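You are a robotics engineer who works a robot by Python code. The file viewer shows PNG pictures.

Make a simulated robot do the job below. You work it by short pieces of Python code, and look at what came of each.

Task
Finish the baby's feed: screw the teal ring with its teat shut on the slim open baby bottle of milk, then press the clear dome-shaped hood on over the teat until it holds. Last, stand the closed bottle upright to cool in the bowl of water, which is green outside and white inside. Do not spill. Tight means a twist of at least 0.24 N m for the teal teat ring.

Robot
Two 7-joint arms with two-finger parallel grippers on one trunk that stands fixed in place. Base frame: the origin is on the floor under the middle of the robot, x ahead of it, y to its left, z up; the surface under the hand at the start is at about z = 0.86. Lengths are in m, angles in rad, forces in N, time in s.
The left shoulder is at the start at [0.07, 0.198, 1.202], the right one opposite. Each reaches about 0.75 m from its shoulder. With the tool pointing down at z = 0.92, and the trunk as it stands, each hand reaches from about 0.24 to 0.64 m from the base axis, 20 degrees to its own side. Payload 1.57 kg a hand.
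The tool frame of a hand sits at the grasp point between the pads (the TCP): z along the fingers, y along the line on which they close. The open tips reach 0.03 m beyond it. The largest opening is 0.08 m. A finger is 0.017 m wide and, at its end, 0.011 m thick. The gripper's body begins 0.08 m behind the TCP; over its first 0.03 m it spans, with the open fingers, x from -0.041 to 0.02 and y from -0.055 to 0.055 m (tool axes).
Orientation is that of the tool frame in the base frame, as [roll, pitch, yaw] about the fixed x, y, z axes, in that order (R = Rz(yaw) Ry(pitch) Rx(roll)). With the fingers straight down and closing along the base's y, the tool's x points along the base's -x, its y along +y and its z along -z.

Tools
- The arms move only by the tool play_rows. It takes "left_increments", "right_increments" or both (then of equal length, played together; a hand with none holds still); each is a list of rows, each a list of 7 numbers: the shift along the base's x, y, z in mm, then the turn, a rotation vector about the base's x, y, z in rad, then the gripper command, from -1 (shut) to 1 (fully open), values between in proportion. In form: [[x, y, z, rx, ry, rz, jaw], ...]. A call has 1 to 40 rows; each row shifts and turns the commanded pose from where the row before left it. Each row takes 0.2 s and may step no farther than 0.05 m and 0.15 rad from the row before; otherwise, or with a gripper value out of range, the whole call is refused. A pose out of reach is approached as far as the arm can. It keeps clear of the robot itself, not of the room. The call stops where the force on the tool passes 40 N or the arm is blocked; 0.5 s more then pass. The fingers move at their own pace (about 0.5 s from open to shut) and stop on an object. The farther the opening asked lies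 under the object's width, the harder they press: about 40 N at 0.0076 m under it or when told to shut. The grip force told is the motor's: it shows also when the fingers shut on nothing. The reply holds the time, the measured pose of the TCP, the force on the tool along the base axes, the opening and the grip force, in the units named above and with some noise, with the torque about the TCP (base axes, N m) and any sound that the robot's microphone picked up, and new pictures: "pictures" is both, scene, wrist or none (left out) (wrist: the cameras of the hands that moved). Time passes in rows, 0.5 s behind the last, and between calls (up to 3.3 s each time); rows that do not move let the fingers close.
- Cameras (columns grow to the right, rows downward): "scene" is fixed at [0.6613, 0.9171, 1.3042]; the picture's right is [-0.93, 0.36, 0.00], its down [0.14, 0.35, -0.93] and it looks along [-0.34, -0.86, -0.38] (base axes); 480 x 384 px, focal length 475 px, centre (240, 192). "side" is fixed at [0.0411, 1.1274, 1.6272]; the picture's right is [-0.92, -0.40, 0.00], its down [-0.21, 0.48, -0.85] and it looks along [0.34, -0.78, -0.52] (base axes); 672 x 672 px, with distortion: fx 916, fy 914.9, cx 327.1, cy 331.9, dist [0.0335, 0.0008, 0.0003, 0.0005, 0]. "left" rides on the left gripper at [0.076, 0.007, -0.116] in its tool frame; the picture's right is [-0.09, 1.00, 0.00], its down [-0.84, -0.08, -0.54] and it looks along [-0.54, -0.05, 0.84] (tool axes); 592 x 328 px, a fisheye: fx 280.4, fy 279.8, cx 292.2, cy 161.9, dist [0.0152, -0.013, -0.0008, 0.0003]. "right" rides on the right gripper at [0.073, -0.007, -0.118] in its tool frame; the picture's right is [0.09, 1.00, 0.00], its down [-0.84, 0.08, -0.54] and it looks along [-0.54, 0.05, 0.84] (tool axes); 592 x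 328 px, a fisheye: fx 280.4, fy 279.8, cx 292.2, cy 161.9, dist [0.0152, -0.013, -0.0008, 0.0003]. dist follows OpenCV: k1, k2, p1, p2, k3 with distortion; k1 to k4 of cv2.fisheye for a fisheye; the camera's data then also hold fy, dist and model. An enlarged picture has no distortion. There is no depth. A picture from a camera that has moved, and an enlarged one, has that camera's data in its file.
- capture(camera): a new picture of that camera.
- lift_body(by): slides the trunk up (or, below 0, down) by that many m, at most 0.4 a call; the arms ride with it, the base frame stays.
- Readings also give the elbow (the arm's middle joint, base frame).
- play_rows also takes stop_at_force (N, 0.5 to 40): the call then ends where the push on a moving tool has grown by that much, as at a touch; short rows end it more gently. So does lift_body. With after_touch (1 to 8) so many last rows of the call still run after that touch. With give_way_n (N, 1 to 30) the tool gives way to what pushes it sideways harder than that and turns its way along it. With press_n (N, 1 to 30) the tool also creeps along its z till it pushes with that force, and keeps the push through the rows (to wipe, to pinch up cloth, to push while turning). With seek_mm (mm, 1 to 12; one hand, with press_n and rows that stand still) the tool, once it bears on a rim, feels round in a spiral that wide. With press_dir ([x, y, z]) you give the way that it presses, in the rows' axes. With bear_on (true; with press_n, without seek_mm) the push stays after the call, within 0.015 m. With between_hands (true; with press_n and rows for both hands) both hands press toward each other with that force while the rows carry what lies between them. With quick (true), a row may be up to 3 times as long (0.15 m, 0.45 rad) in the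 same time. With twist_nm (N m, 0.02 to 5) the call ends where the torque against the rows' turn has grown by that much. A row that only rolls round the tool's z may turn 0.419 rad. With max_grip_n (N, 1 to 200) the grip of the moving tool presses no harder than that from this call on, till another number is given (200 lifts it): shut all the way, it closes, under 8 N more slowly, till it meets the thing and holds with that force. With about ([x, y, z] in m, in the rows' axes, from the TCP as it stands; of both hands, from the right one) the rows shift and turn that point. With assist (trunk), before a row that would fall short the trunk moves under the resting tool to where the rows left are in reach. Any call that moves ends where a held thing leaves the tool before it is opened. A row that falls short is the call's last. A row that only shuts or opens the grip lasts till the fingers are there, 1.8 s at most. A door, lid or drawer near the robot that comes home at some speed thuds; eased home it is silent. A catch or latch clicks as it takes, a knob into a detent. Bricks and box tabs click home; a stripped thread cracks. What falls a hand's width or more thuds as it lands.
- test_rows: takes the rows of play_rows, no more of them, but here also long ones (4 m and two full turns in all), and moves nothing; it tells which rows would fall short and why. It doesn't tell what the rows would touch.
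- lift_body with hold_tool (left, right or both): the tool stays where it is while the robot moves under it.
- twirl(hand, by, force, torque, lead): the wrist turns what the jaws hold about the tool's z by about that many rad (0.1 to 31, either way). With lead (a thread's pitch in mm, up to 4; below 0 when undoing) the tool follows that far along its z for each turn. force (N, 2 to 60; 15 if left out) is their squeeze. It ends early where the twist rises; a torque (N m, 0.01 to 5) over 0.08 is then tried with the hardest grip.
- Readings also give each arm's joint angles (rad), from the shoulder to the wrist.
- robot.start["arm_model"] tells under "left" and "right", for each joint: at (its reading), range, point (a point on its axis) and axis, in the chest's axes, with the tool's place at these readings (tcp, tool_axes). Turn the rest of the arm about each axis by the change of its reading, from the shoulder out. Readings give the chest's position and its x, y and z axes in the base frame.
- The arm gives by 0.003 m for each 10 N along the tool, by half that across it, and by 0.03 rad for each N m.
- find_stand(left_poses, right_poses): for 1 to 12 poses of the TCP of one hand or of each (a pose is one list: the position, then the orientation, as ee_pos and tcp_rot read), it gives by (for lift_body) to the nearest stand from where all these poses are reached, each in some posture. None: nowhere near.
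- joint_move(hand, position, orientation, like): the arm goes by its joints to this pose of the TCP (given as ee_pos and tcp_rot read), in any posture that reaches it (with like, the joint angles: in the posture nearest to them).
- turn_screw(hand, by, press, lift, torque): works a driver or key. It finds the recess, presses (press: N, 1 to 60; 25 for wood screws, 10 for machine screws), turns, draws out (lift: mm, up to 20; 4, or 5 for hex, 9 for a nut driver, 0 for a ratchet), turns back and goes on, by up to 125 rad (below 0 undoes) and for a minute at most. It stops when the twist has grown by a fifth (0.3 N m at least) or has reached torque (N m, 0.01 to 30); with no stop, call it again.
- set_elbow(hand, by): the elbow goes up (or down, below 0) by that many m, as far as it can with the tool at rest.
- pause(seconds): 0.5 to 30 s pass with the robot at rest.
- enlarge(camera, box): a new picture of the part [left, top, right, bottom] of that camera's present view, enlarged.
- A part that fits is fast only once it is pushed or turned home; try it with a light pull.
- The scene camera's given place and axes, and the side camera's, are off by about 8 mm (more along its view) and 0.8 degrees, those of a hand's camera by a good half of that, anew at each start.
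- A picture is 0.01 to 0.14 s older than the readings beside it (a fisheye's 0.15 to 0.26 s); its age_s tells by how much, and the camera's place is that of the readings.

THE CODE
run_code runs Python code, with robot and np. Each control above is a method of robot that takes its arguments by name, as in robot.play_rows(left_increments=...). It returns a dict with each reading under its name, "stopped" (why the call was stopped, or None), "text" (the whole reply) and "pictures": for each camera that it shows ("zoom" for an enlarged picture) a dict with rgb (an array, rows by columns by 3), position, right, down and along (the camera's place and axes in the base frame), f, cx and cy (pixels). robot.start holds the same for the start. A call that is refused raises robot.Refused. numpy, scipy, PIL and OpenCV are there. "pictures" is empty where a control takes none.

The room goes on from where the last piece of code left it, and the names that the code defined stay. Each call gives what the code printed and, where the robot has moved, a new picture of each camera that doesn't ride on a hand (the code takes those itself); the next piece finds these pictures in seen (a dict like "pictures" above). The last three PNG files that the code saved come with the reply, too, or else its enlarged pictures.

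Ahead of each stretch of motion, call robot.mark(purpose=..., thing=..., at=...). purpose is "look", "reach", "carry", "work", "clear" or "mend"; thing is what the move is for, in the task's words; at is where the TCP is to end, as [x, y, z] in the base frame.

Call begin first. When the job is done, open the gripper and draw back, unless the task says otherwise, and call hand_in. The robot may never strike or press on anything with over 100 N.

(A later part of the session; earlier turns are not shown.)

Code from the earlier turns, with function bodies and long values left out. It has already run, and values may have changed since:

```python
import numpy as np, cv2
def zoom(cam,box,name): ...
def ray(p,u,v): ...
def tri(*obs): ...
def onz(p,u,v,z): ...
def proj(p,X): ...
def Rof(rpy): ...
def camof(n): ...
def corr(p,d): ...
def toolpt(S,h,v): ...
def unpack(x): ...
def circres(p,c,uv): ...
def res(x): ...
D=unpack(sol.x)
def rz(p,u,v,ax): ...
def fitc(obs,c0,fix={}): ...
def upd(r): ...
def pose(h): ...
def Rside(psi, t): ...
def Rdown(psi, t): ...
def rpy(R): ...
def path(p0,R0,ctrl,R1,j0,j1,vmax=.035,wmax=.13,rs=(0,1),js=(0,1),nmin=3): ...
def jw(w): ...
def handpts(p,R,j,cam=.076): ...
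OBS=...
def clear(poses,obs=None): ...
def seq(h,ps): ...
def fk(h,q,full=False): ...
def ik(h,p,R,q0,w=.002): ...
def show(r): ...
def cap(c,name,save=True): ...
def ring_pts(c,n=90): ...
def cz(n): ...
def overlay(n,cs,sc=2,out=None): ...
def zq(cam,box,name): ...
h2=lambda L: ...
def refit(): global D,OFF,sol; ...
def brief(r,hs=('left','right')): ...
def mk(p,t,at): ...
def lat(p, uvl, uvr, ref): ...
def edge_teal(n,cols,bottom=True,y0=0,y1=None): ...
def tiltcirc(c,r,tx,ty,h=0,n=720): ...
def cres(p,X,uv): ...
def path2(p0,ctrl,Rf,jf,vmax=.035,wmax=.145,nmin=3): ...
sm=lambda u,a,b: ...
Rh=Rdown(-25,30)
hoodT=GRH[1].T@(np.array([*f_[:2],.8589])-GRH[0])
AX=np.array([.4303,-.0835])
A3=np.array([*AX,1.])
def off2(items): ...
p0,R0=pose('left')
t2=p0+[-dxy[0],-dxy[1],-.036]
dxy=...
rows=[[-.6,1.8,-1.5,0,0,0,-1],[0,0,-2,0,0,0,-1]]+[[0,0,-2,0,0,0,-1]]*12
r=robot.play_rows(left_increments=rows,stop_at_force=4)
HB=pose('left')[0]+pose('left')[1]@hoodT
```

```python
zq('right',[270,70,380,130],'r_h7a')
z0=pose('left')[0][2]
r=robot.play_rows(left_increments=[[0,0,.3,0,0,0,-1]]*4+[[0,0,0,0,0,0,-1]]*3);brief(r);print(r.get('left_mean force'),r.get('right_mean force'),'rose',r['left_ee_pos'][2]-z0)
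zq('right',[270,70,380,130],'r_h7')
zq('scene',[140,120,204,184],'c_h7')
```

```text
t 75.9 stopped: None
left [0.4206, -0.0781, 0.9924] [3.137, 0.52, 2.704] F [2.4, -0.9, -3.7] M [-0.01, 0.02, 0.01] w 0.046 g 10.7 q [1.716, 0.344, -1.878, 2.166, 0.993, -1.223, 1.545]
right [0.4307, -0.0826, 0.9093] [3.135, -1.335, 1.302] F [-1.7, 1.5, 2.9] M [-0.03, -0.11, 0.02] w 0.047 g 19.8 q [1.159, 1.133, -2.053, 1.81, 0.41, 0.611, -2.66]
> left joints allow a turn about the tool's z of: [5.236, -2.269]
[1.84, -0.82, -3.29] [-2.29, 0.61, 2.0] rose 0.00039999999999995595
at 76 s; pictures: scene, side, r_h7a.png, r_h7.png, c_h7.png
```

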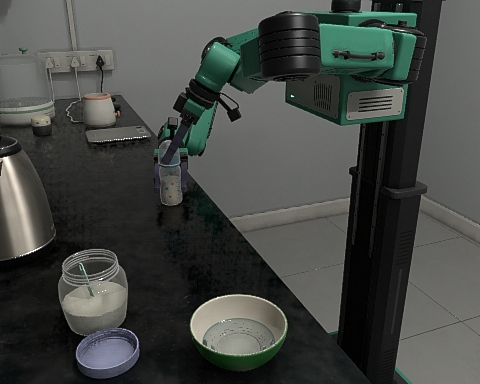

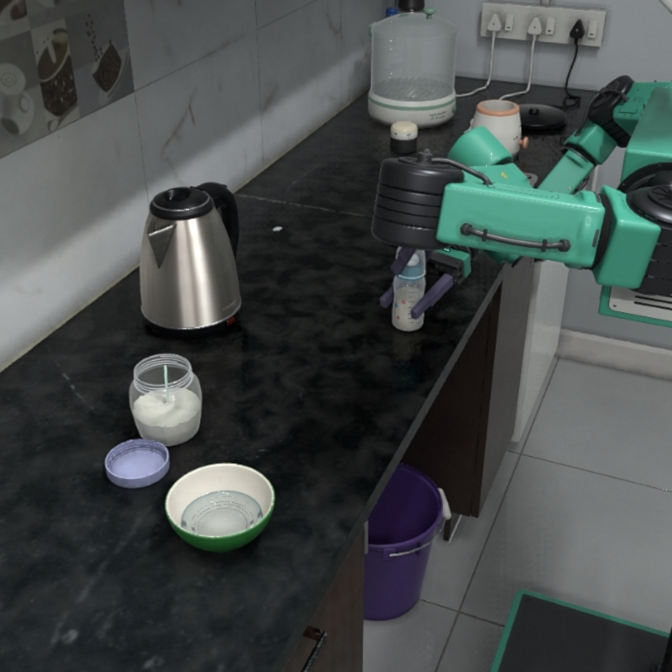

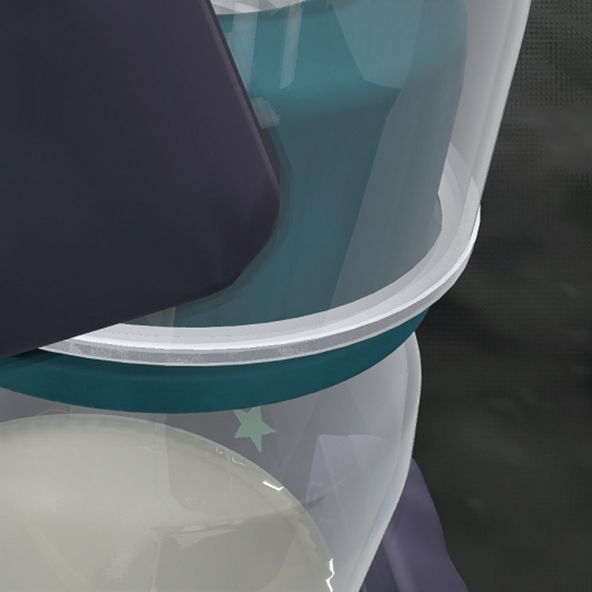

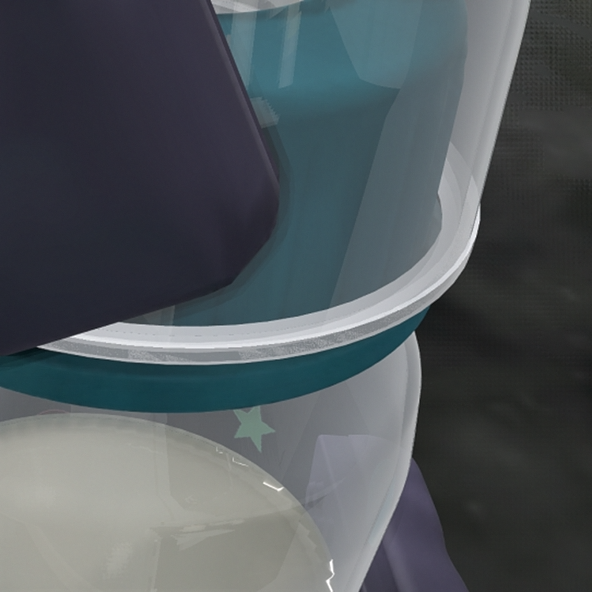

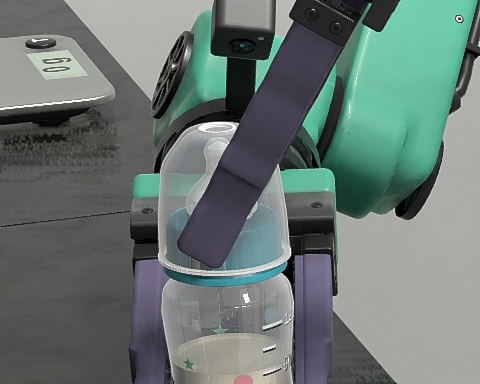

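```python
mk('clear','clear hood',pose('left')[0])
r=robot.play_rows(left_increments=[[0,0,0,0,0,0,jw(.07)]]);brief(r)
pR,RR=pose('right')
back=np.array([RR[0,2],RR[1,2],0]);back/=np.linalg.norm(back)
tR=pR-.13*back+[0,0,.06]
rows,ps=path(pR,RR,[pR-.08*back+[0,0,.005],tR],RR,1,1,vmax=.03)
rows=[[0,0,0,0,0,0,1]]+rows
print(robot.test_rows(right_increments=rows)['text'],clear(ps))
mk('clear','baby bottle',tR)
r=robot.play_rows(right_increments=rows);brief(r)
zq('left',[170,0,420,250],'l_b1')
zq('scene',[130,130,230,210],'c_b1')
zq('right',[190,20,410,240],'r_b4')
```

```text
t 77.3 stopped: None
left [0.4208, -0.0778, 0.9921] [3.139, 0.519, 2.703] F [0.4, 0.3, 0.5] M [0.01, 0.0, 0.0] w 0.0699 g 0.2 q [1.716, 0.344, -1.876, 2.162, 0.995, -1.222, 1.539]
right [0.4304, -0.0836, 0.9094] [-3.135, -1.334, 1.289] F [0.5, 0.3, -0.2] M [-0.01, 0.01, -0.07] w 0.047 g 20.2 q [1.159, 1.131, -2.054, 1.806, 0.41, 0.613, -2.656]
> left joints allow a turn about the tool's z of: [5.236, -2.269]
every row is in reach {'bottle': 0.0155, 'hood': 0.1293, 'kettle': 0.2109, 'jar': 0.3457, 'bowl': 0.431, 'teat': 0.027, 'table': 0.0283}
t 79.7 stopped: None
left [0.4206, -0.0788, 0.9917] [3.139, 0.519, 2.703] F [-0.3, 0.1, -0.7] M [0.01, -0.03, -0.02] w 0.0699 g 0.1 q [1.714, 0.344, -1.876, 2.161, 0.997, -1.222, 1.538]
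right [0.3945, -0.2079, 0.9686] [-3.127, -1.334, 1.282] F [0.4, 1.0, -0.2] M [0.01, 0.06, -0.02] w 0.0802 g 0.0 q [1.278, 1.539, -2.066, 1.798, 0.044, 0.956, -2.34]
> right joints allow a turn about the tool's z of: [5.236, -0.524]
at 80 s; pictures: scene, side, l_b1.png, c_b1.png, r_b4.png
```

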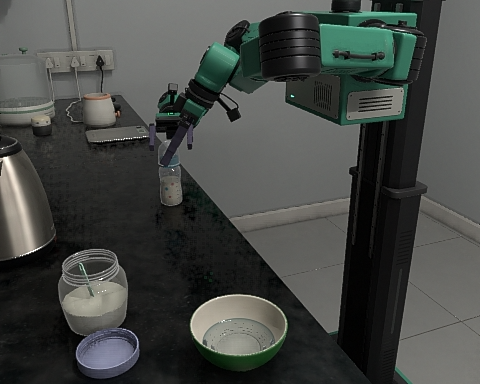

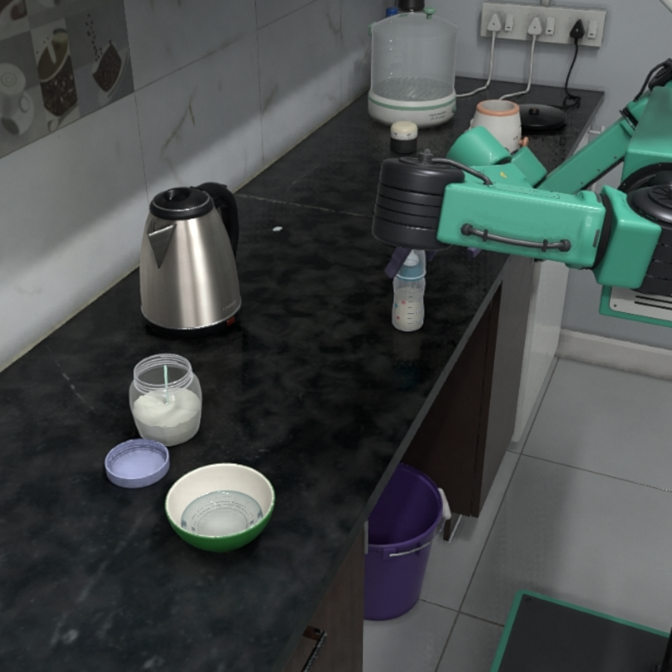

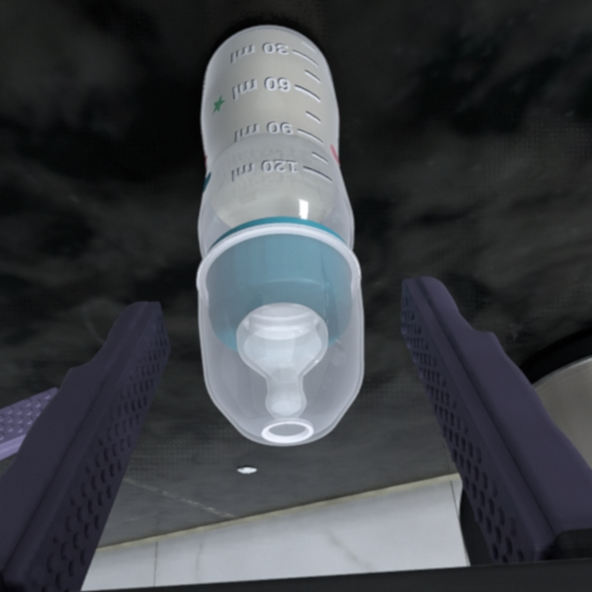

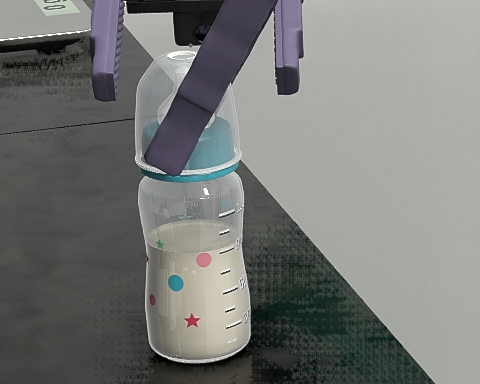

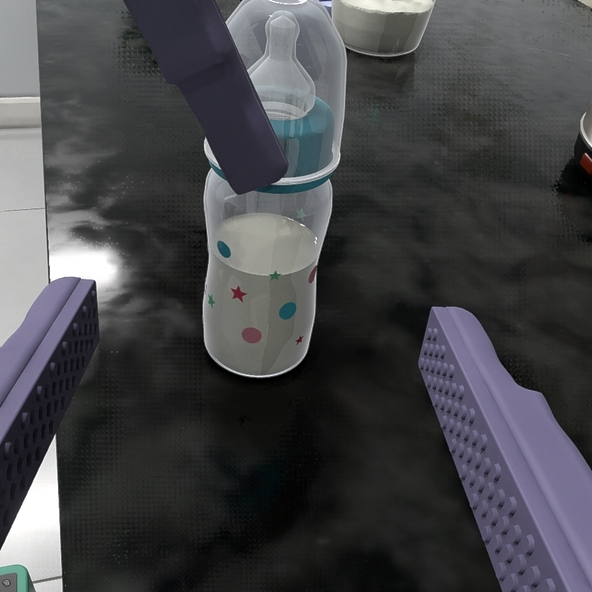

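```python
print(lat(cz('l_b1'),(199,225),(354,220),A3),lat(cz('l_b1'),(201,100),(339,95),A3),lat(cz('c_b1'),(139,192),(244,188),A3),lat(cz('r_b4'),(204,200),(334,205),A3))
Rg=Rdown(-25,40)
cross=np.array([*AX,.912]);gb=cross-.012*Rg[:,2]
p0,R0=pose('left')
rows,ps=path(p0,R0,[gb],Rg,jw(.07),jw(.07),vmax=.018)
OBS={'bottle':(*AX,.025,.99),'top':(*AX,.016,1.005),'kettle':OBS['kettle'],'jar':OBS['jar'],'bowl':OBS['bowl']}
print(clear(ps))
BW=D['bowl'][:2].copy();print(BW)
Rf_=Rdown(35,40)
botT=Rg.T@(np.array([*AX,.859])-gb)
over=np.array([*BW,.925])-Rf_@botT
r2,ps2=path2(gb,[gb+[0,0,.10],over+[-.01,-.12,.04],over],lambda u:Rdown(-25+60*sm(u,.1,.95),40),lambda u:-1,vmax=.035)
r3,ps3=path(over,Rf_,[over-[0,0,.058]],Rf_,-1,-1)
print(len(rows),len(r2),clear(ps2+ps3,{k:OBS[k] for k in('kettle','jar')}),robot.test_rows(left_increments=rows+r2+r3[:40-len(rows)-len(r2)])['text'])
print(np.array([p+R@botT for p,R,j in ps2])[::2])
```

```text
(array([0.4769, 0.8789]), 0.0008657801188386616, np.float64(0.024478003684796606)) (array([0.4767, 0.8791]), 0.0008985506999015484, np.float64(0.025425855689565402)) (array([ 0.9755, -0.2202]), -0.0002493692531897757, np.float64(0.0243075276563654)) (array([-0.957 ,  0.2902]), -0.0004435775223712326, np.float64(0.024805957794573095))
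{'bottle': 0.0099, 'top': 0.0114, 'kettle': 0.2268, 'jar': 0.3347, 'bowl': 0.3941, 'table': 0.0347}
[0.4737 0.4465]
6 23 {'kettle': 0.2234, 'jar': 0.1117, 'table': 0.0347} every row is in reach
[[ 0.4303 -0.0835  0.859 ]
 [ 0.4305 -0.0812  0.8718]
 [ 0.4321 -0.062   0.8953]
 [ 0.4354 -0.0252  0.9146]
 [ 0.4399  0.0255  0.9292]
 [ 0.4451  0.0863  0.9395]
 [ 0.4507  0.1534  0.9457]
 [ 0.4562  0.2228  0.948 ]
 [ 0.4615  0.2908  0.9468]
 [ 0.4662  0.3536  0.9423]
 [ 0.4705  0.4073  0.9347]
 [ 0.4733  0.4414  0.9266]]
at 80 s; pictures: scene, side
```

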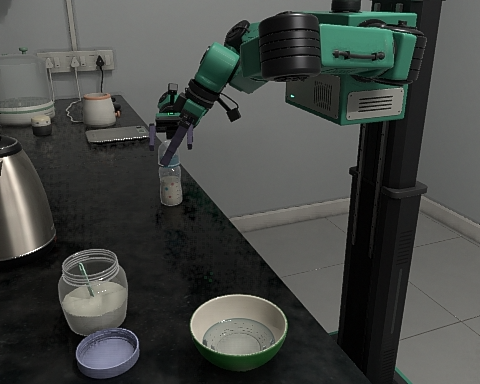

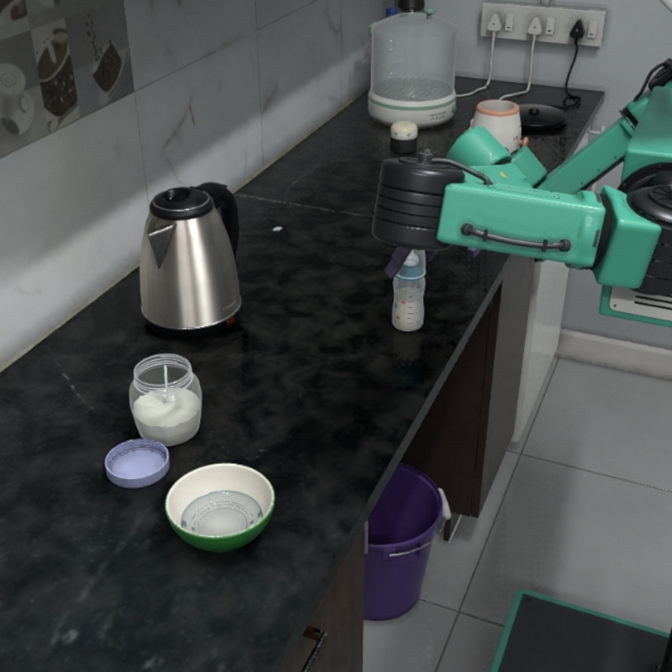

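```python
mk('reach','closed baby bottle',gb)
gb=gb+.0008*Rg[:,1]
rows,ps=path(p0,R0,[gb],Rg,jw(.07),jw(.068),vmax=.018)
r=robot.play_rows(left_increments=rows);brief(r,['left']);print('err',pose('left')[0]-gb)
zq('left',[150,20,440,310],'l_b2')
assert r['stopped'] is None and np.linalg.norm(pose('left')[0]-gb)<.004
r=robot.play_rows(left_increments=[[0,0,0,0,0,0,-1]],max_grip_n=20);brief(r,['left'])
GB=pose('left')
zq('left',[150,20,440,310],'l_b3')
zq('right',[190,20,410,240],'r_b5')
```

```text
t 81.7 stopped: None
left [0.4213, -0.0802, 0.9231] [3.14, 0.702, 2.709] F [-0.2, -1.1, 0.3] M [-0.01, -0.02, 0.04] w 0.0728 g 0.0 q [1.539, 0.332, -2.1, 2.124, 0.466, -1.162, 1.772]
> left joints allow a turn about the tool's z of: [5.411, -2.443]
err [-0.0023 -0.0007  0.0019]
t 83.0 stopped: None
left [0.422, -0.0796, 0.9244] [3.141, 0.697, 2.71] F [0.2, 0.9, 2.8] M [0.03, 0.0, -0.03] w 0.0482 g 18.5 q [1.539, 0.333, -2.094, 2.122, 0.476, -1.161, 1.765]
> left joints allow a turn about the tool's z of: [5.411, -2.443]
at 83 s; pictures: scene, side, l_b2.png, l_b3.png, r_b5.png
```

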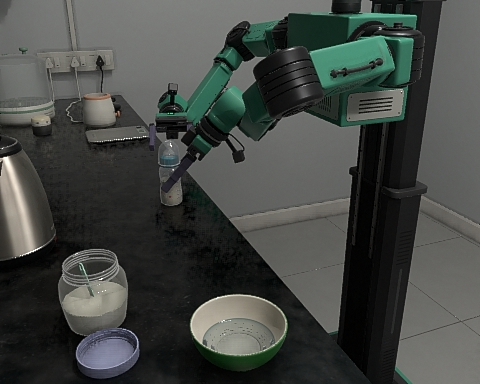

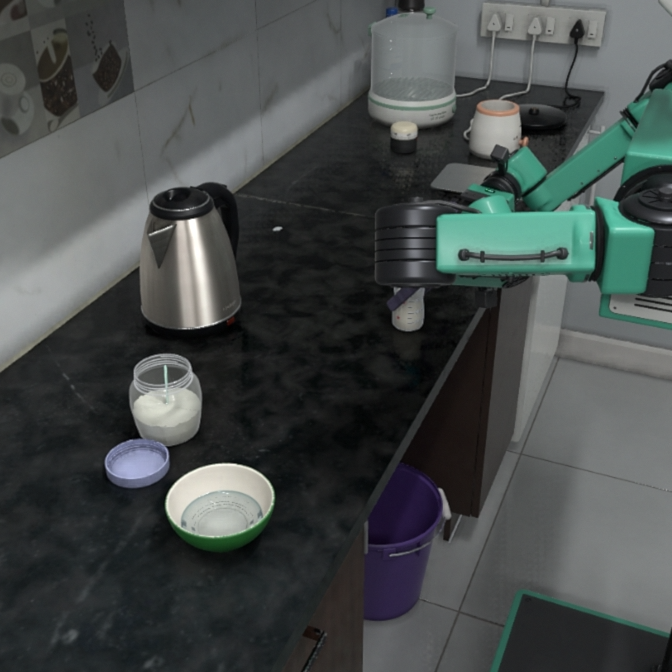

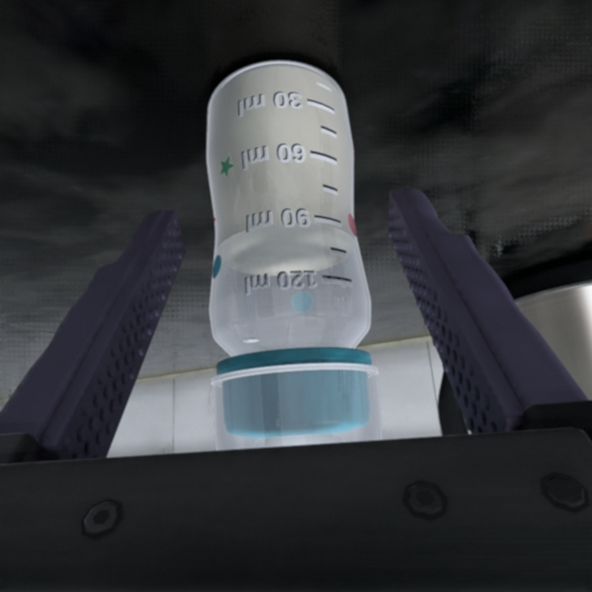

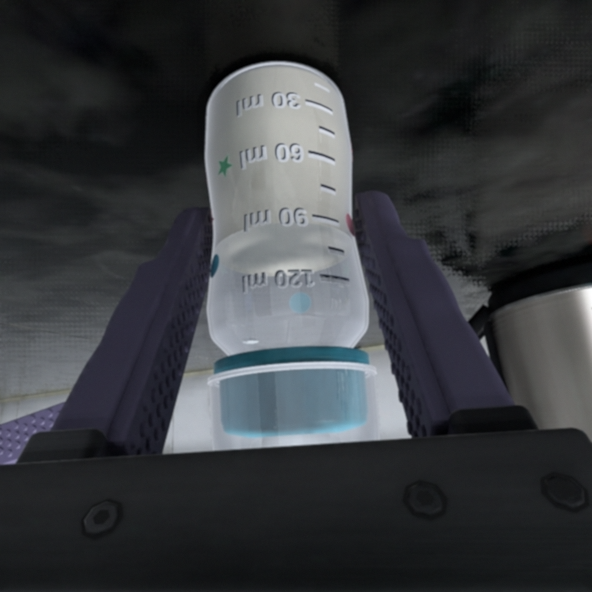

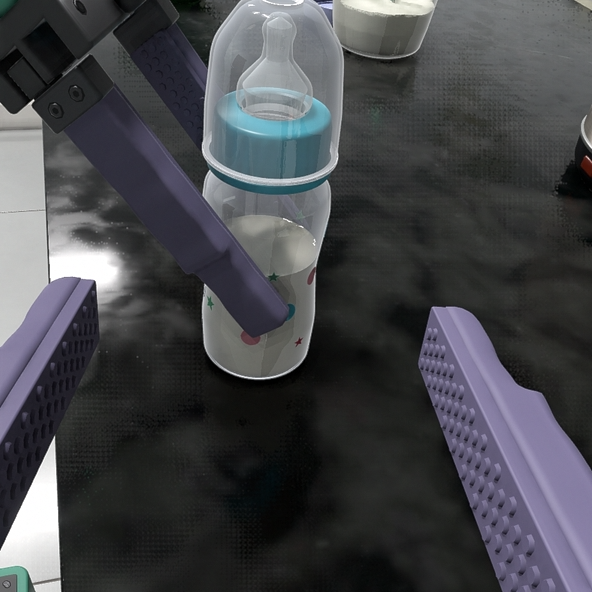

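```python
botT=GB[1].T@(np.array([*AX,.859])-GB[0]);print(botT);botT[1]=0
over=np.array([*BW,.927])-Rf_@botT
p0=GB[0]
rows,ps=path2(p0,[p0+[0,0,.11],over+[-.01,-.12,.04],over],lambda u:Rdown(-25+60*sm(u,.1,.95),40),lambda u:-1,vmax=.035)
print(len(rows),robot.test_rows(left_increments=rows)['text'])
mk('carry','closed baby bottle',np.array([*BW,.869])-Rf_@botT)
r=robot.play_rows(left_increments=rows);brief(r);print('err',pose('left')[0]-over)
BB=pose('left')[0]+pose('left')[1]@botT;print(BB)
zq('left',[150,0,440,290],'l_b4')
zq('scene',[160,190,320,384],'c_b4')
zq('side',[130,380,310,560],'s_b4')
overlay('l_b4',[(*BW,.9128,.0618),(*BW,.871,.0284),(*BB[:2],BB[2]+.003,.0235)],out='ov')
```

```text
[ 0.035  -0.0001  0.056 ]
23 every row is in reach
t 89.1 stopped: None
left [0.4675, 0.4417, 0.9914] [-3.141, 0.696, -2.529] F [-0.7, 0.5, -0.9] M [-0.02, 0.03, 0.01] w 0.0483 g 18.4 q [-0.192, 1.072, 0.115, 2.14, 0.499, -1.396, 1.059]
right [0.3956, -0.2078, 0.9685] [-3.13, -1.333, 1.285] F [0.1, 0.2, -0.3] M [0.0, 0.0, -0.02] w 0.0802 g 0.1 q [1.274, 1.532, -2.066, 1.789, 0.049, 0.96, -2.346]
> left joints allow a turn about the tool's z of: [4.363, -3.142]
err [ 0.0014  0.0005 -0.001 ]
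[0.475  0.4469 0.926 ]
at 89 s; pictures: scene, side, c_b4.png, s_b4.png, ov.png
```

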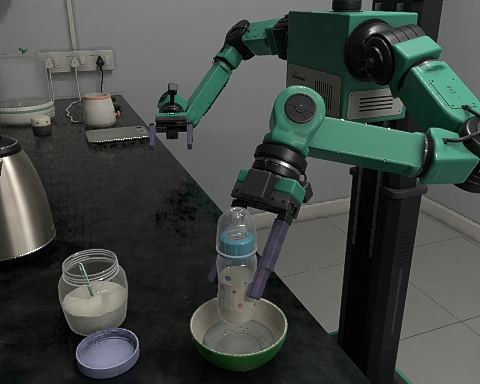

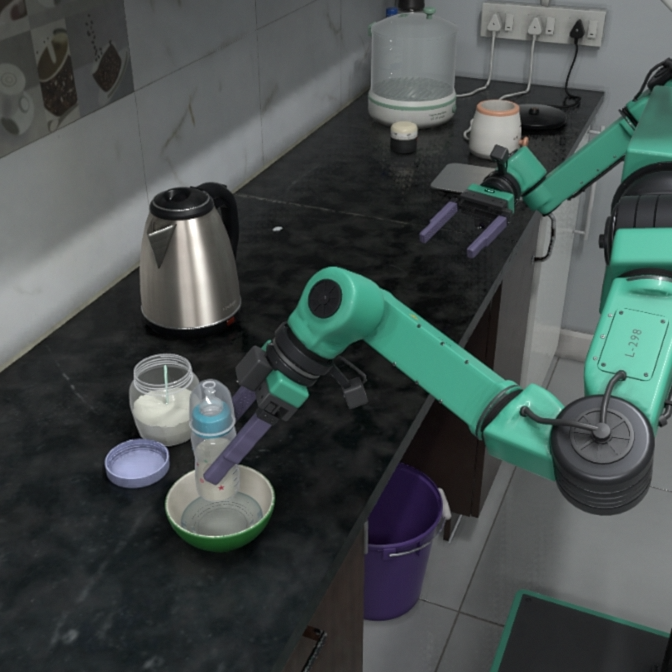

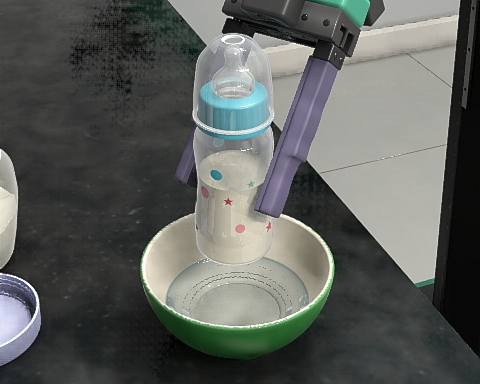

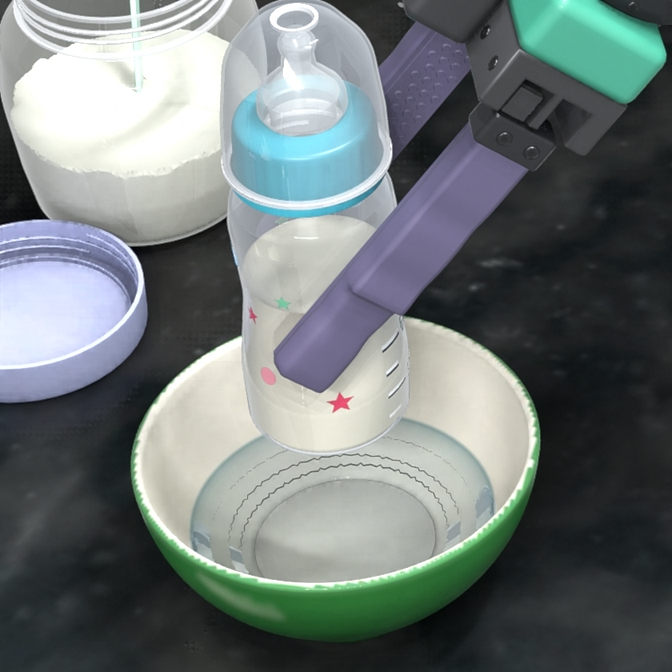

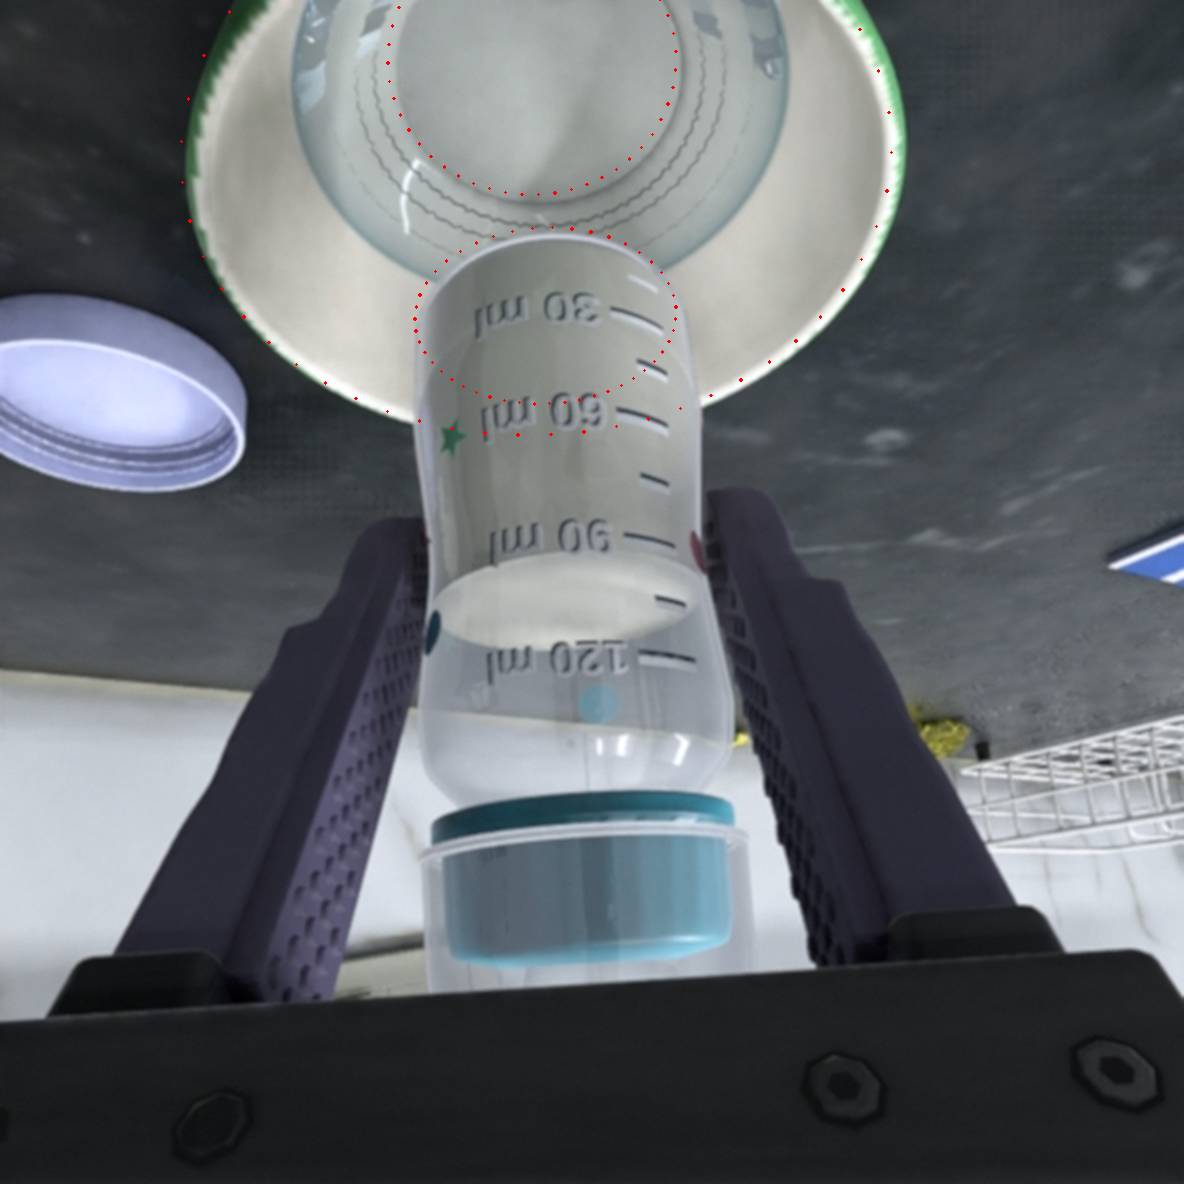

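```python
A3=np.array([*BW,.9])
dxy=off2([('c_b4',((195,240),(272,237)),((140,270),(335,266))),('s_b4',((243,380),(410,370)),((132,470),(540,448))),('l_b4',h2([(414,390),(699,385)]),h2([(186,160),(906,135)]))]);print(dxy)
print(tri((cz('c_b4'),233,40),(cz('s_b4'),295,18)))
```

```text
c_b4 [ 0.9335 -0.3587] 2.41 0.0245 0.0625
s_b4 [0.8423 0.5391] 1.07 0.0249 0.0617
l_b4 [-0.5261  0.8504] -0.56 0.0246 0.0622
[ 0.0018 -0.0001]
(array([0.475 , 0.4459, 1.0697]), [np.float64(0.0001), np.float64(0.0001)])
at 89 s; pictures: none, as the robot has not moved
```

```python
rows=[[-.8,0,-3,0,0,0,-1],[-1.0,.1,-5,0,0,0,-1]]+[[0,0,-5,0,0,0,-1]]*6+[[0,0,-4,0,0,0,-1],[0,0,-3,0,0,0,-1],[0,0,-2,0,0,0,-1]]+[[0,0,-1.2,0,0,0,-1]]*18
r=robot.play_rows(left_increments=rows,stop_at_force=3);brief(r,['left'])
BB=pose('left')[0]+pose('left')[1]@botT;print(BB)
zq('left',[130,0,460,328],'l_b5')
zq('scene',[160,220,320,384],'c_b5')
zq('side',[130,380,310,560],'s_b5')
```

```text
t 94.3 stopped: stopped in row 23 (left hand): the force on the tool changed by as much as was asked; the commanded pose now lies on the row's line, as far along as the tool got
left [0.465, 0.4407, 0.9327] [-3.14, 0.696, -2.529] F [-0.4, -0.5, -0.2] M [-0.01, 0.0, 0.0] w 0.0483 g 17.8 q [-0.25, 1.009, 0.019, 2.059, 0.363, -1.253, 1.1]
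> left joints allow a turn about the tool's z of: [4.538, -2.967]
> stopped in row 23 (left hand): the force on the tool changed by as much as was asked; the commanded pose now lies on the row's line, as far along as the tool got
[0.4725 0.4459 0.8673]
at 94 s; pictures: scene, side, l_b5.png, c_b5.png, s_b5.png
```

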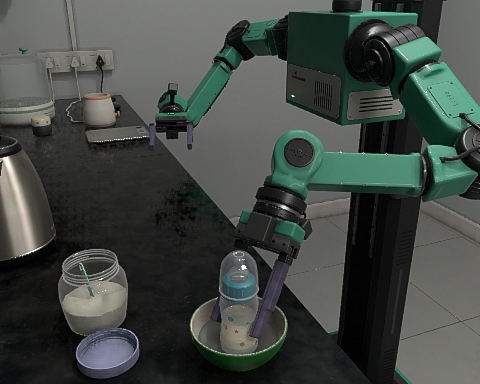

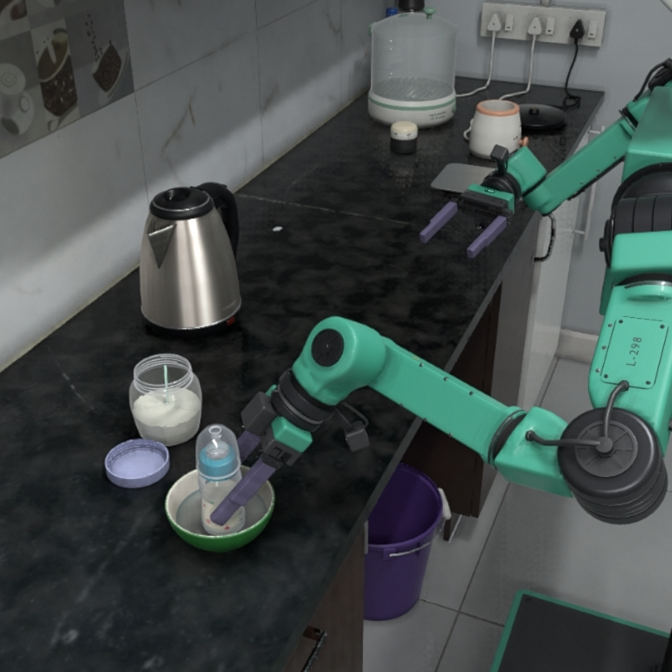

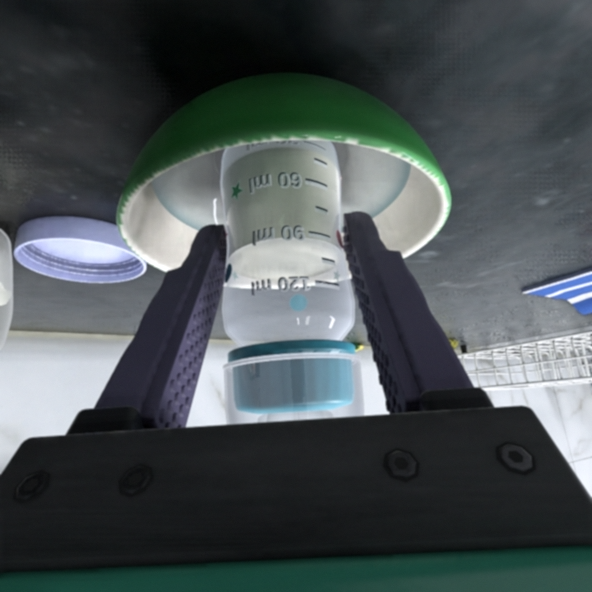

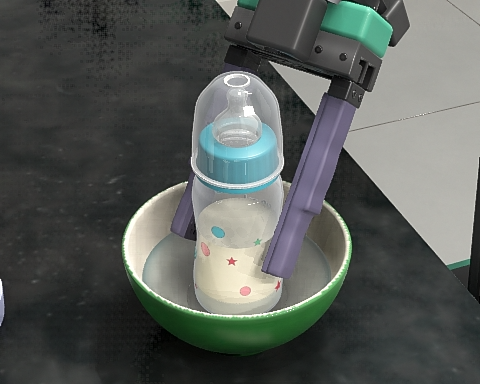

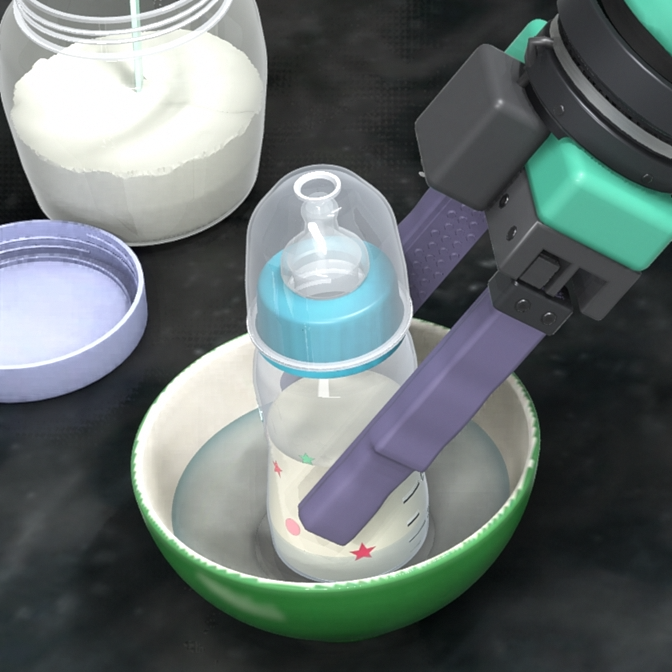

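```python
p0,R0=pose('left')
end=p0-.11*R0[:,2]+[0,0,.05]
mk('clear','closed baby bottle',end)
r=robot.play_rows(left_increments=[[0,0,0,0,0,0,jw(.067)]]);brief(r,['left'])
assert r['left_gripper_width']>.062
rows,ps=path(p0,R0,[p0-.07*R0[:,2],end],R0,jw(.067),1,vmax=.025,js=(.5,1))
print(clear(ps,{'bottle':(*BW,.025,1.013)}),robot.test_rows(left_increments=rows)['text'])
r=robot.play_rows(left_increments=rows);brief(r)
zq('left',[170,0,420,250],'l_end')
zq('scene',[160,220,320,384],'c_end')
zq('side',[130,380,310,560],'s_end')
```

```text
t 94.8 stopped: None
left [0.4651, 0.4411, 0.933] [-3.141, 0.694, -2.529] F [-0.5, 0.7, -0.1] M [-0.01, 0.0, 0.02] w 0.0674 g 0.0 q [-0.248, 1.009, 0.019, 2.058, 0.365, -1.253, 1.098]
> left joints allow a turn about the tool's z of: [4.538, -2.967]
{'bottle': 0.0082, 'table': 0.0462} every row is in reach
t 96.9 stopped: None
left [0.4064, 0.4012, 1.0688] [-3.14, 0.704, -2.528] F [0.4, -0.3, 0.1] M [0.01, 0.0, -0.01] w 0.0783 g 0.0 q [-0.298, 1.023, 0.422, 2.501, 0.614, -1.738, 1.063]
right [0.3954, -0.2081, 0.9685] [-3.13, -1.335, 1.285] F [0.1, 0.1, -0.7] M [0.0, 0.0, 0.01] w 0.0802 g 0.0 q [1.278, 1.536, -2.065, 1.791, 0.045, 0.96, -2.34]
> left joints allow a turn about the tool's z of: [4.189, -2.443]
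at 97 s; pictures: scene, side, l_end.png, c_end.png, s_end.png
```

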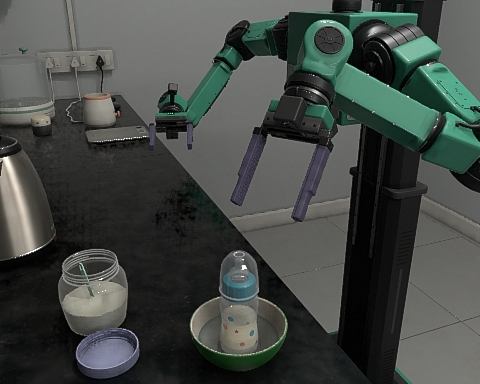

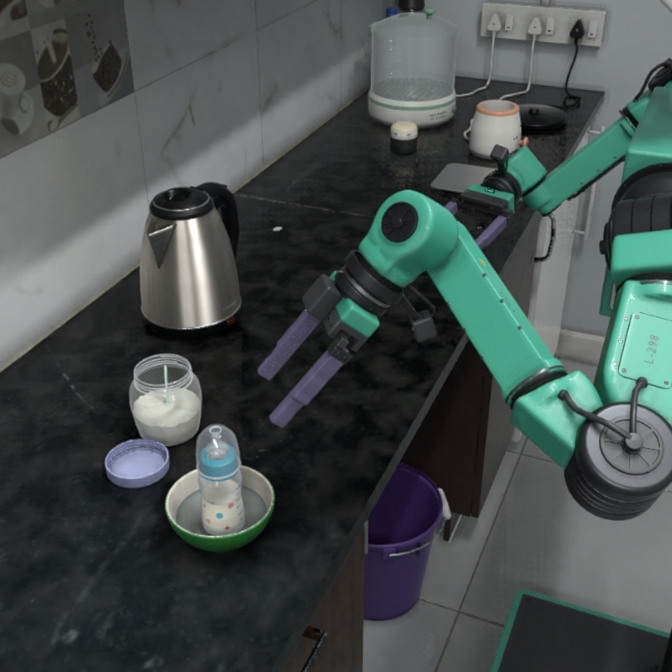

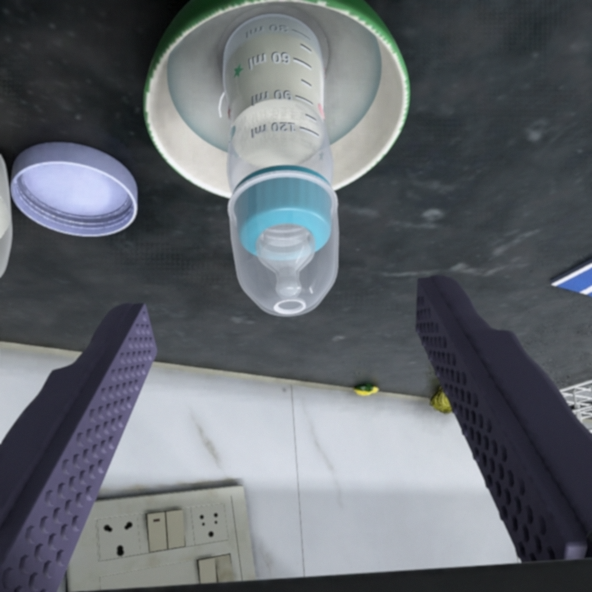

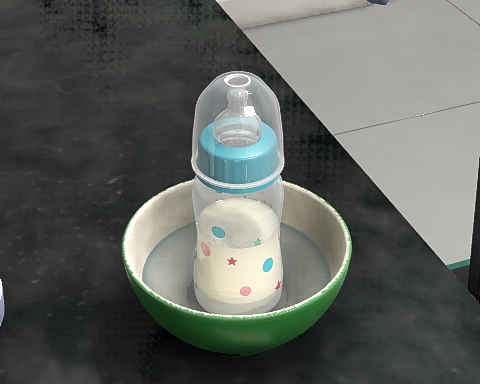

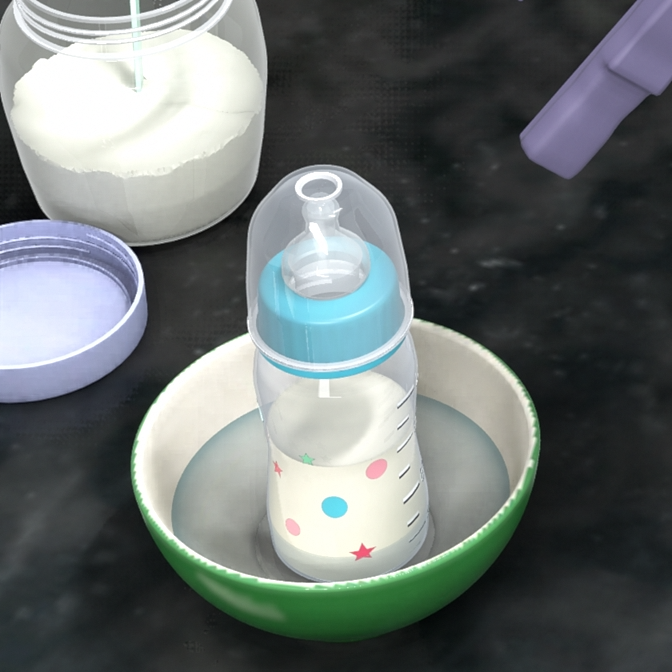

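Request:
hand_in()

```text
Handed in.
```

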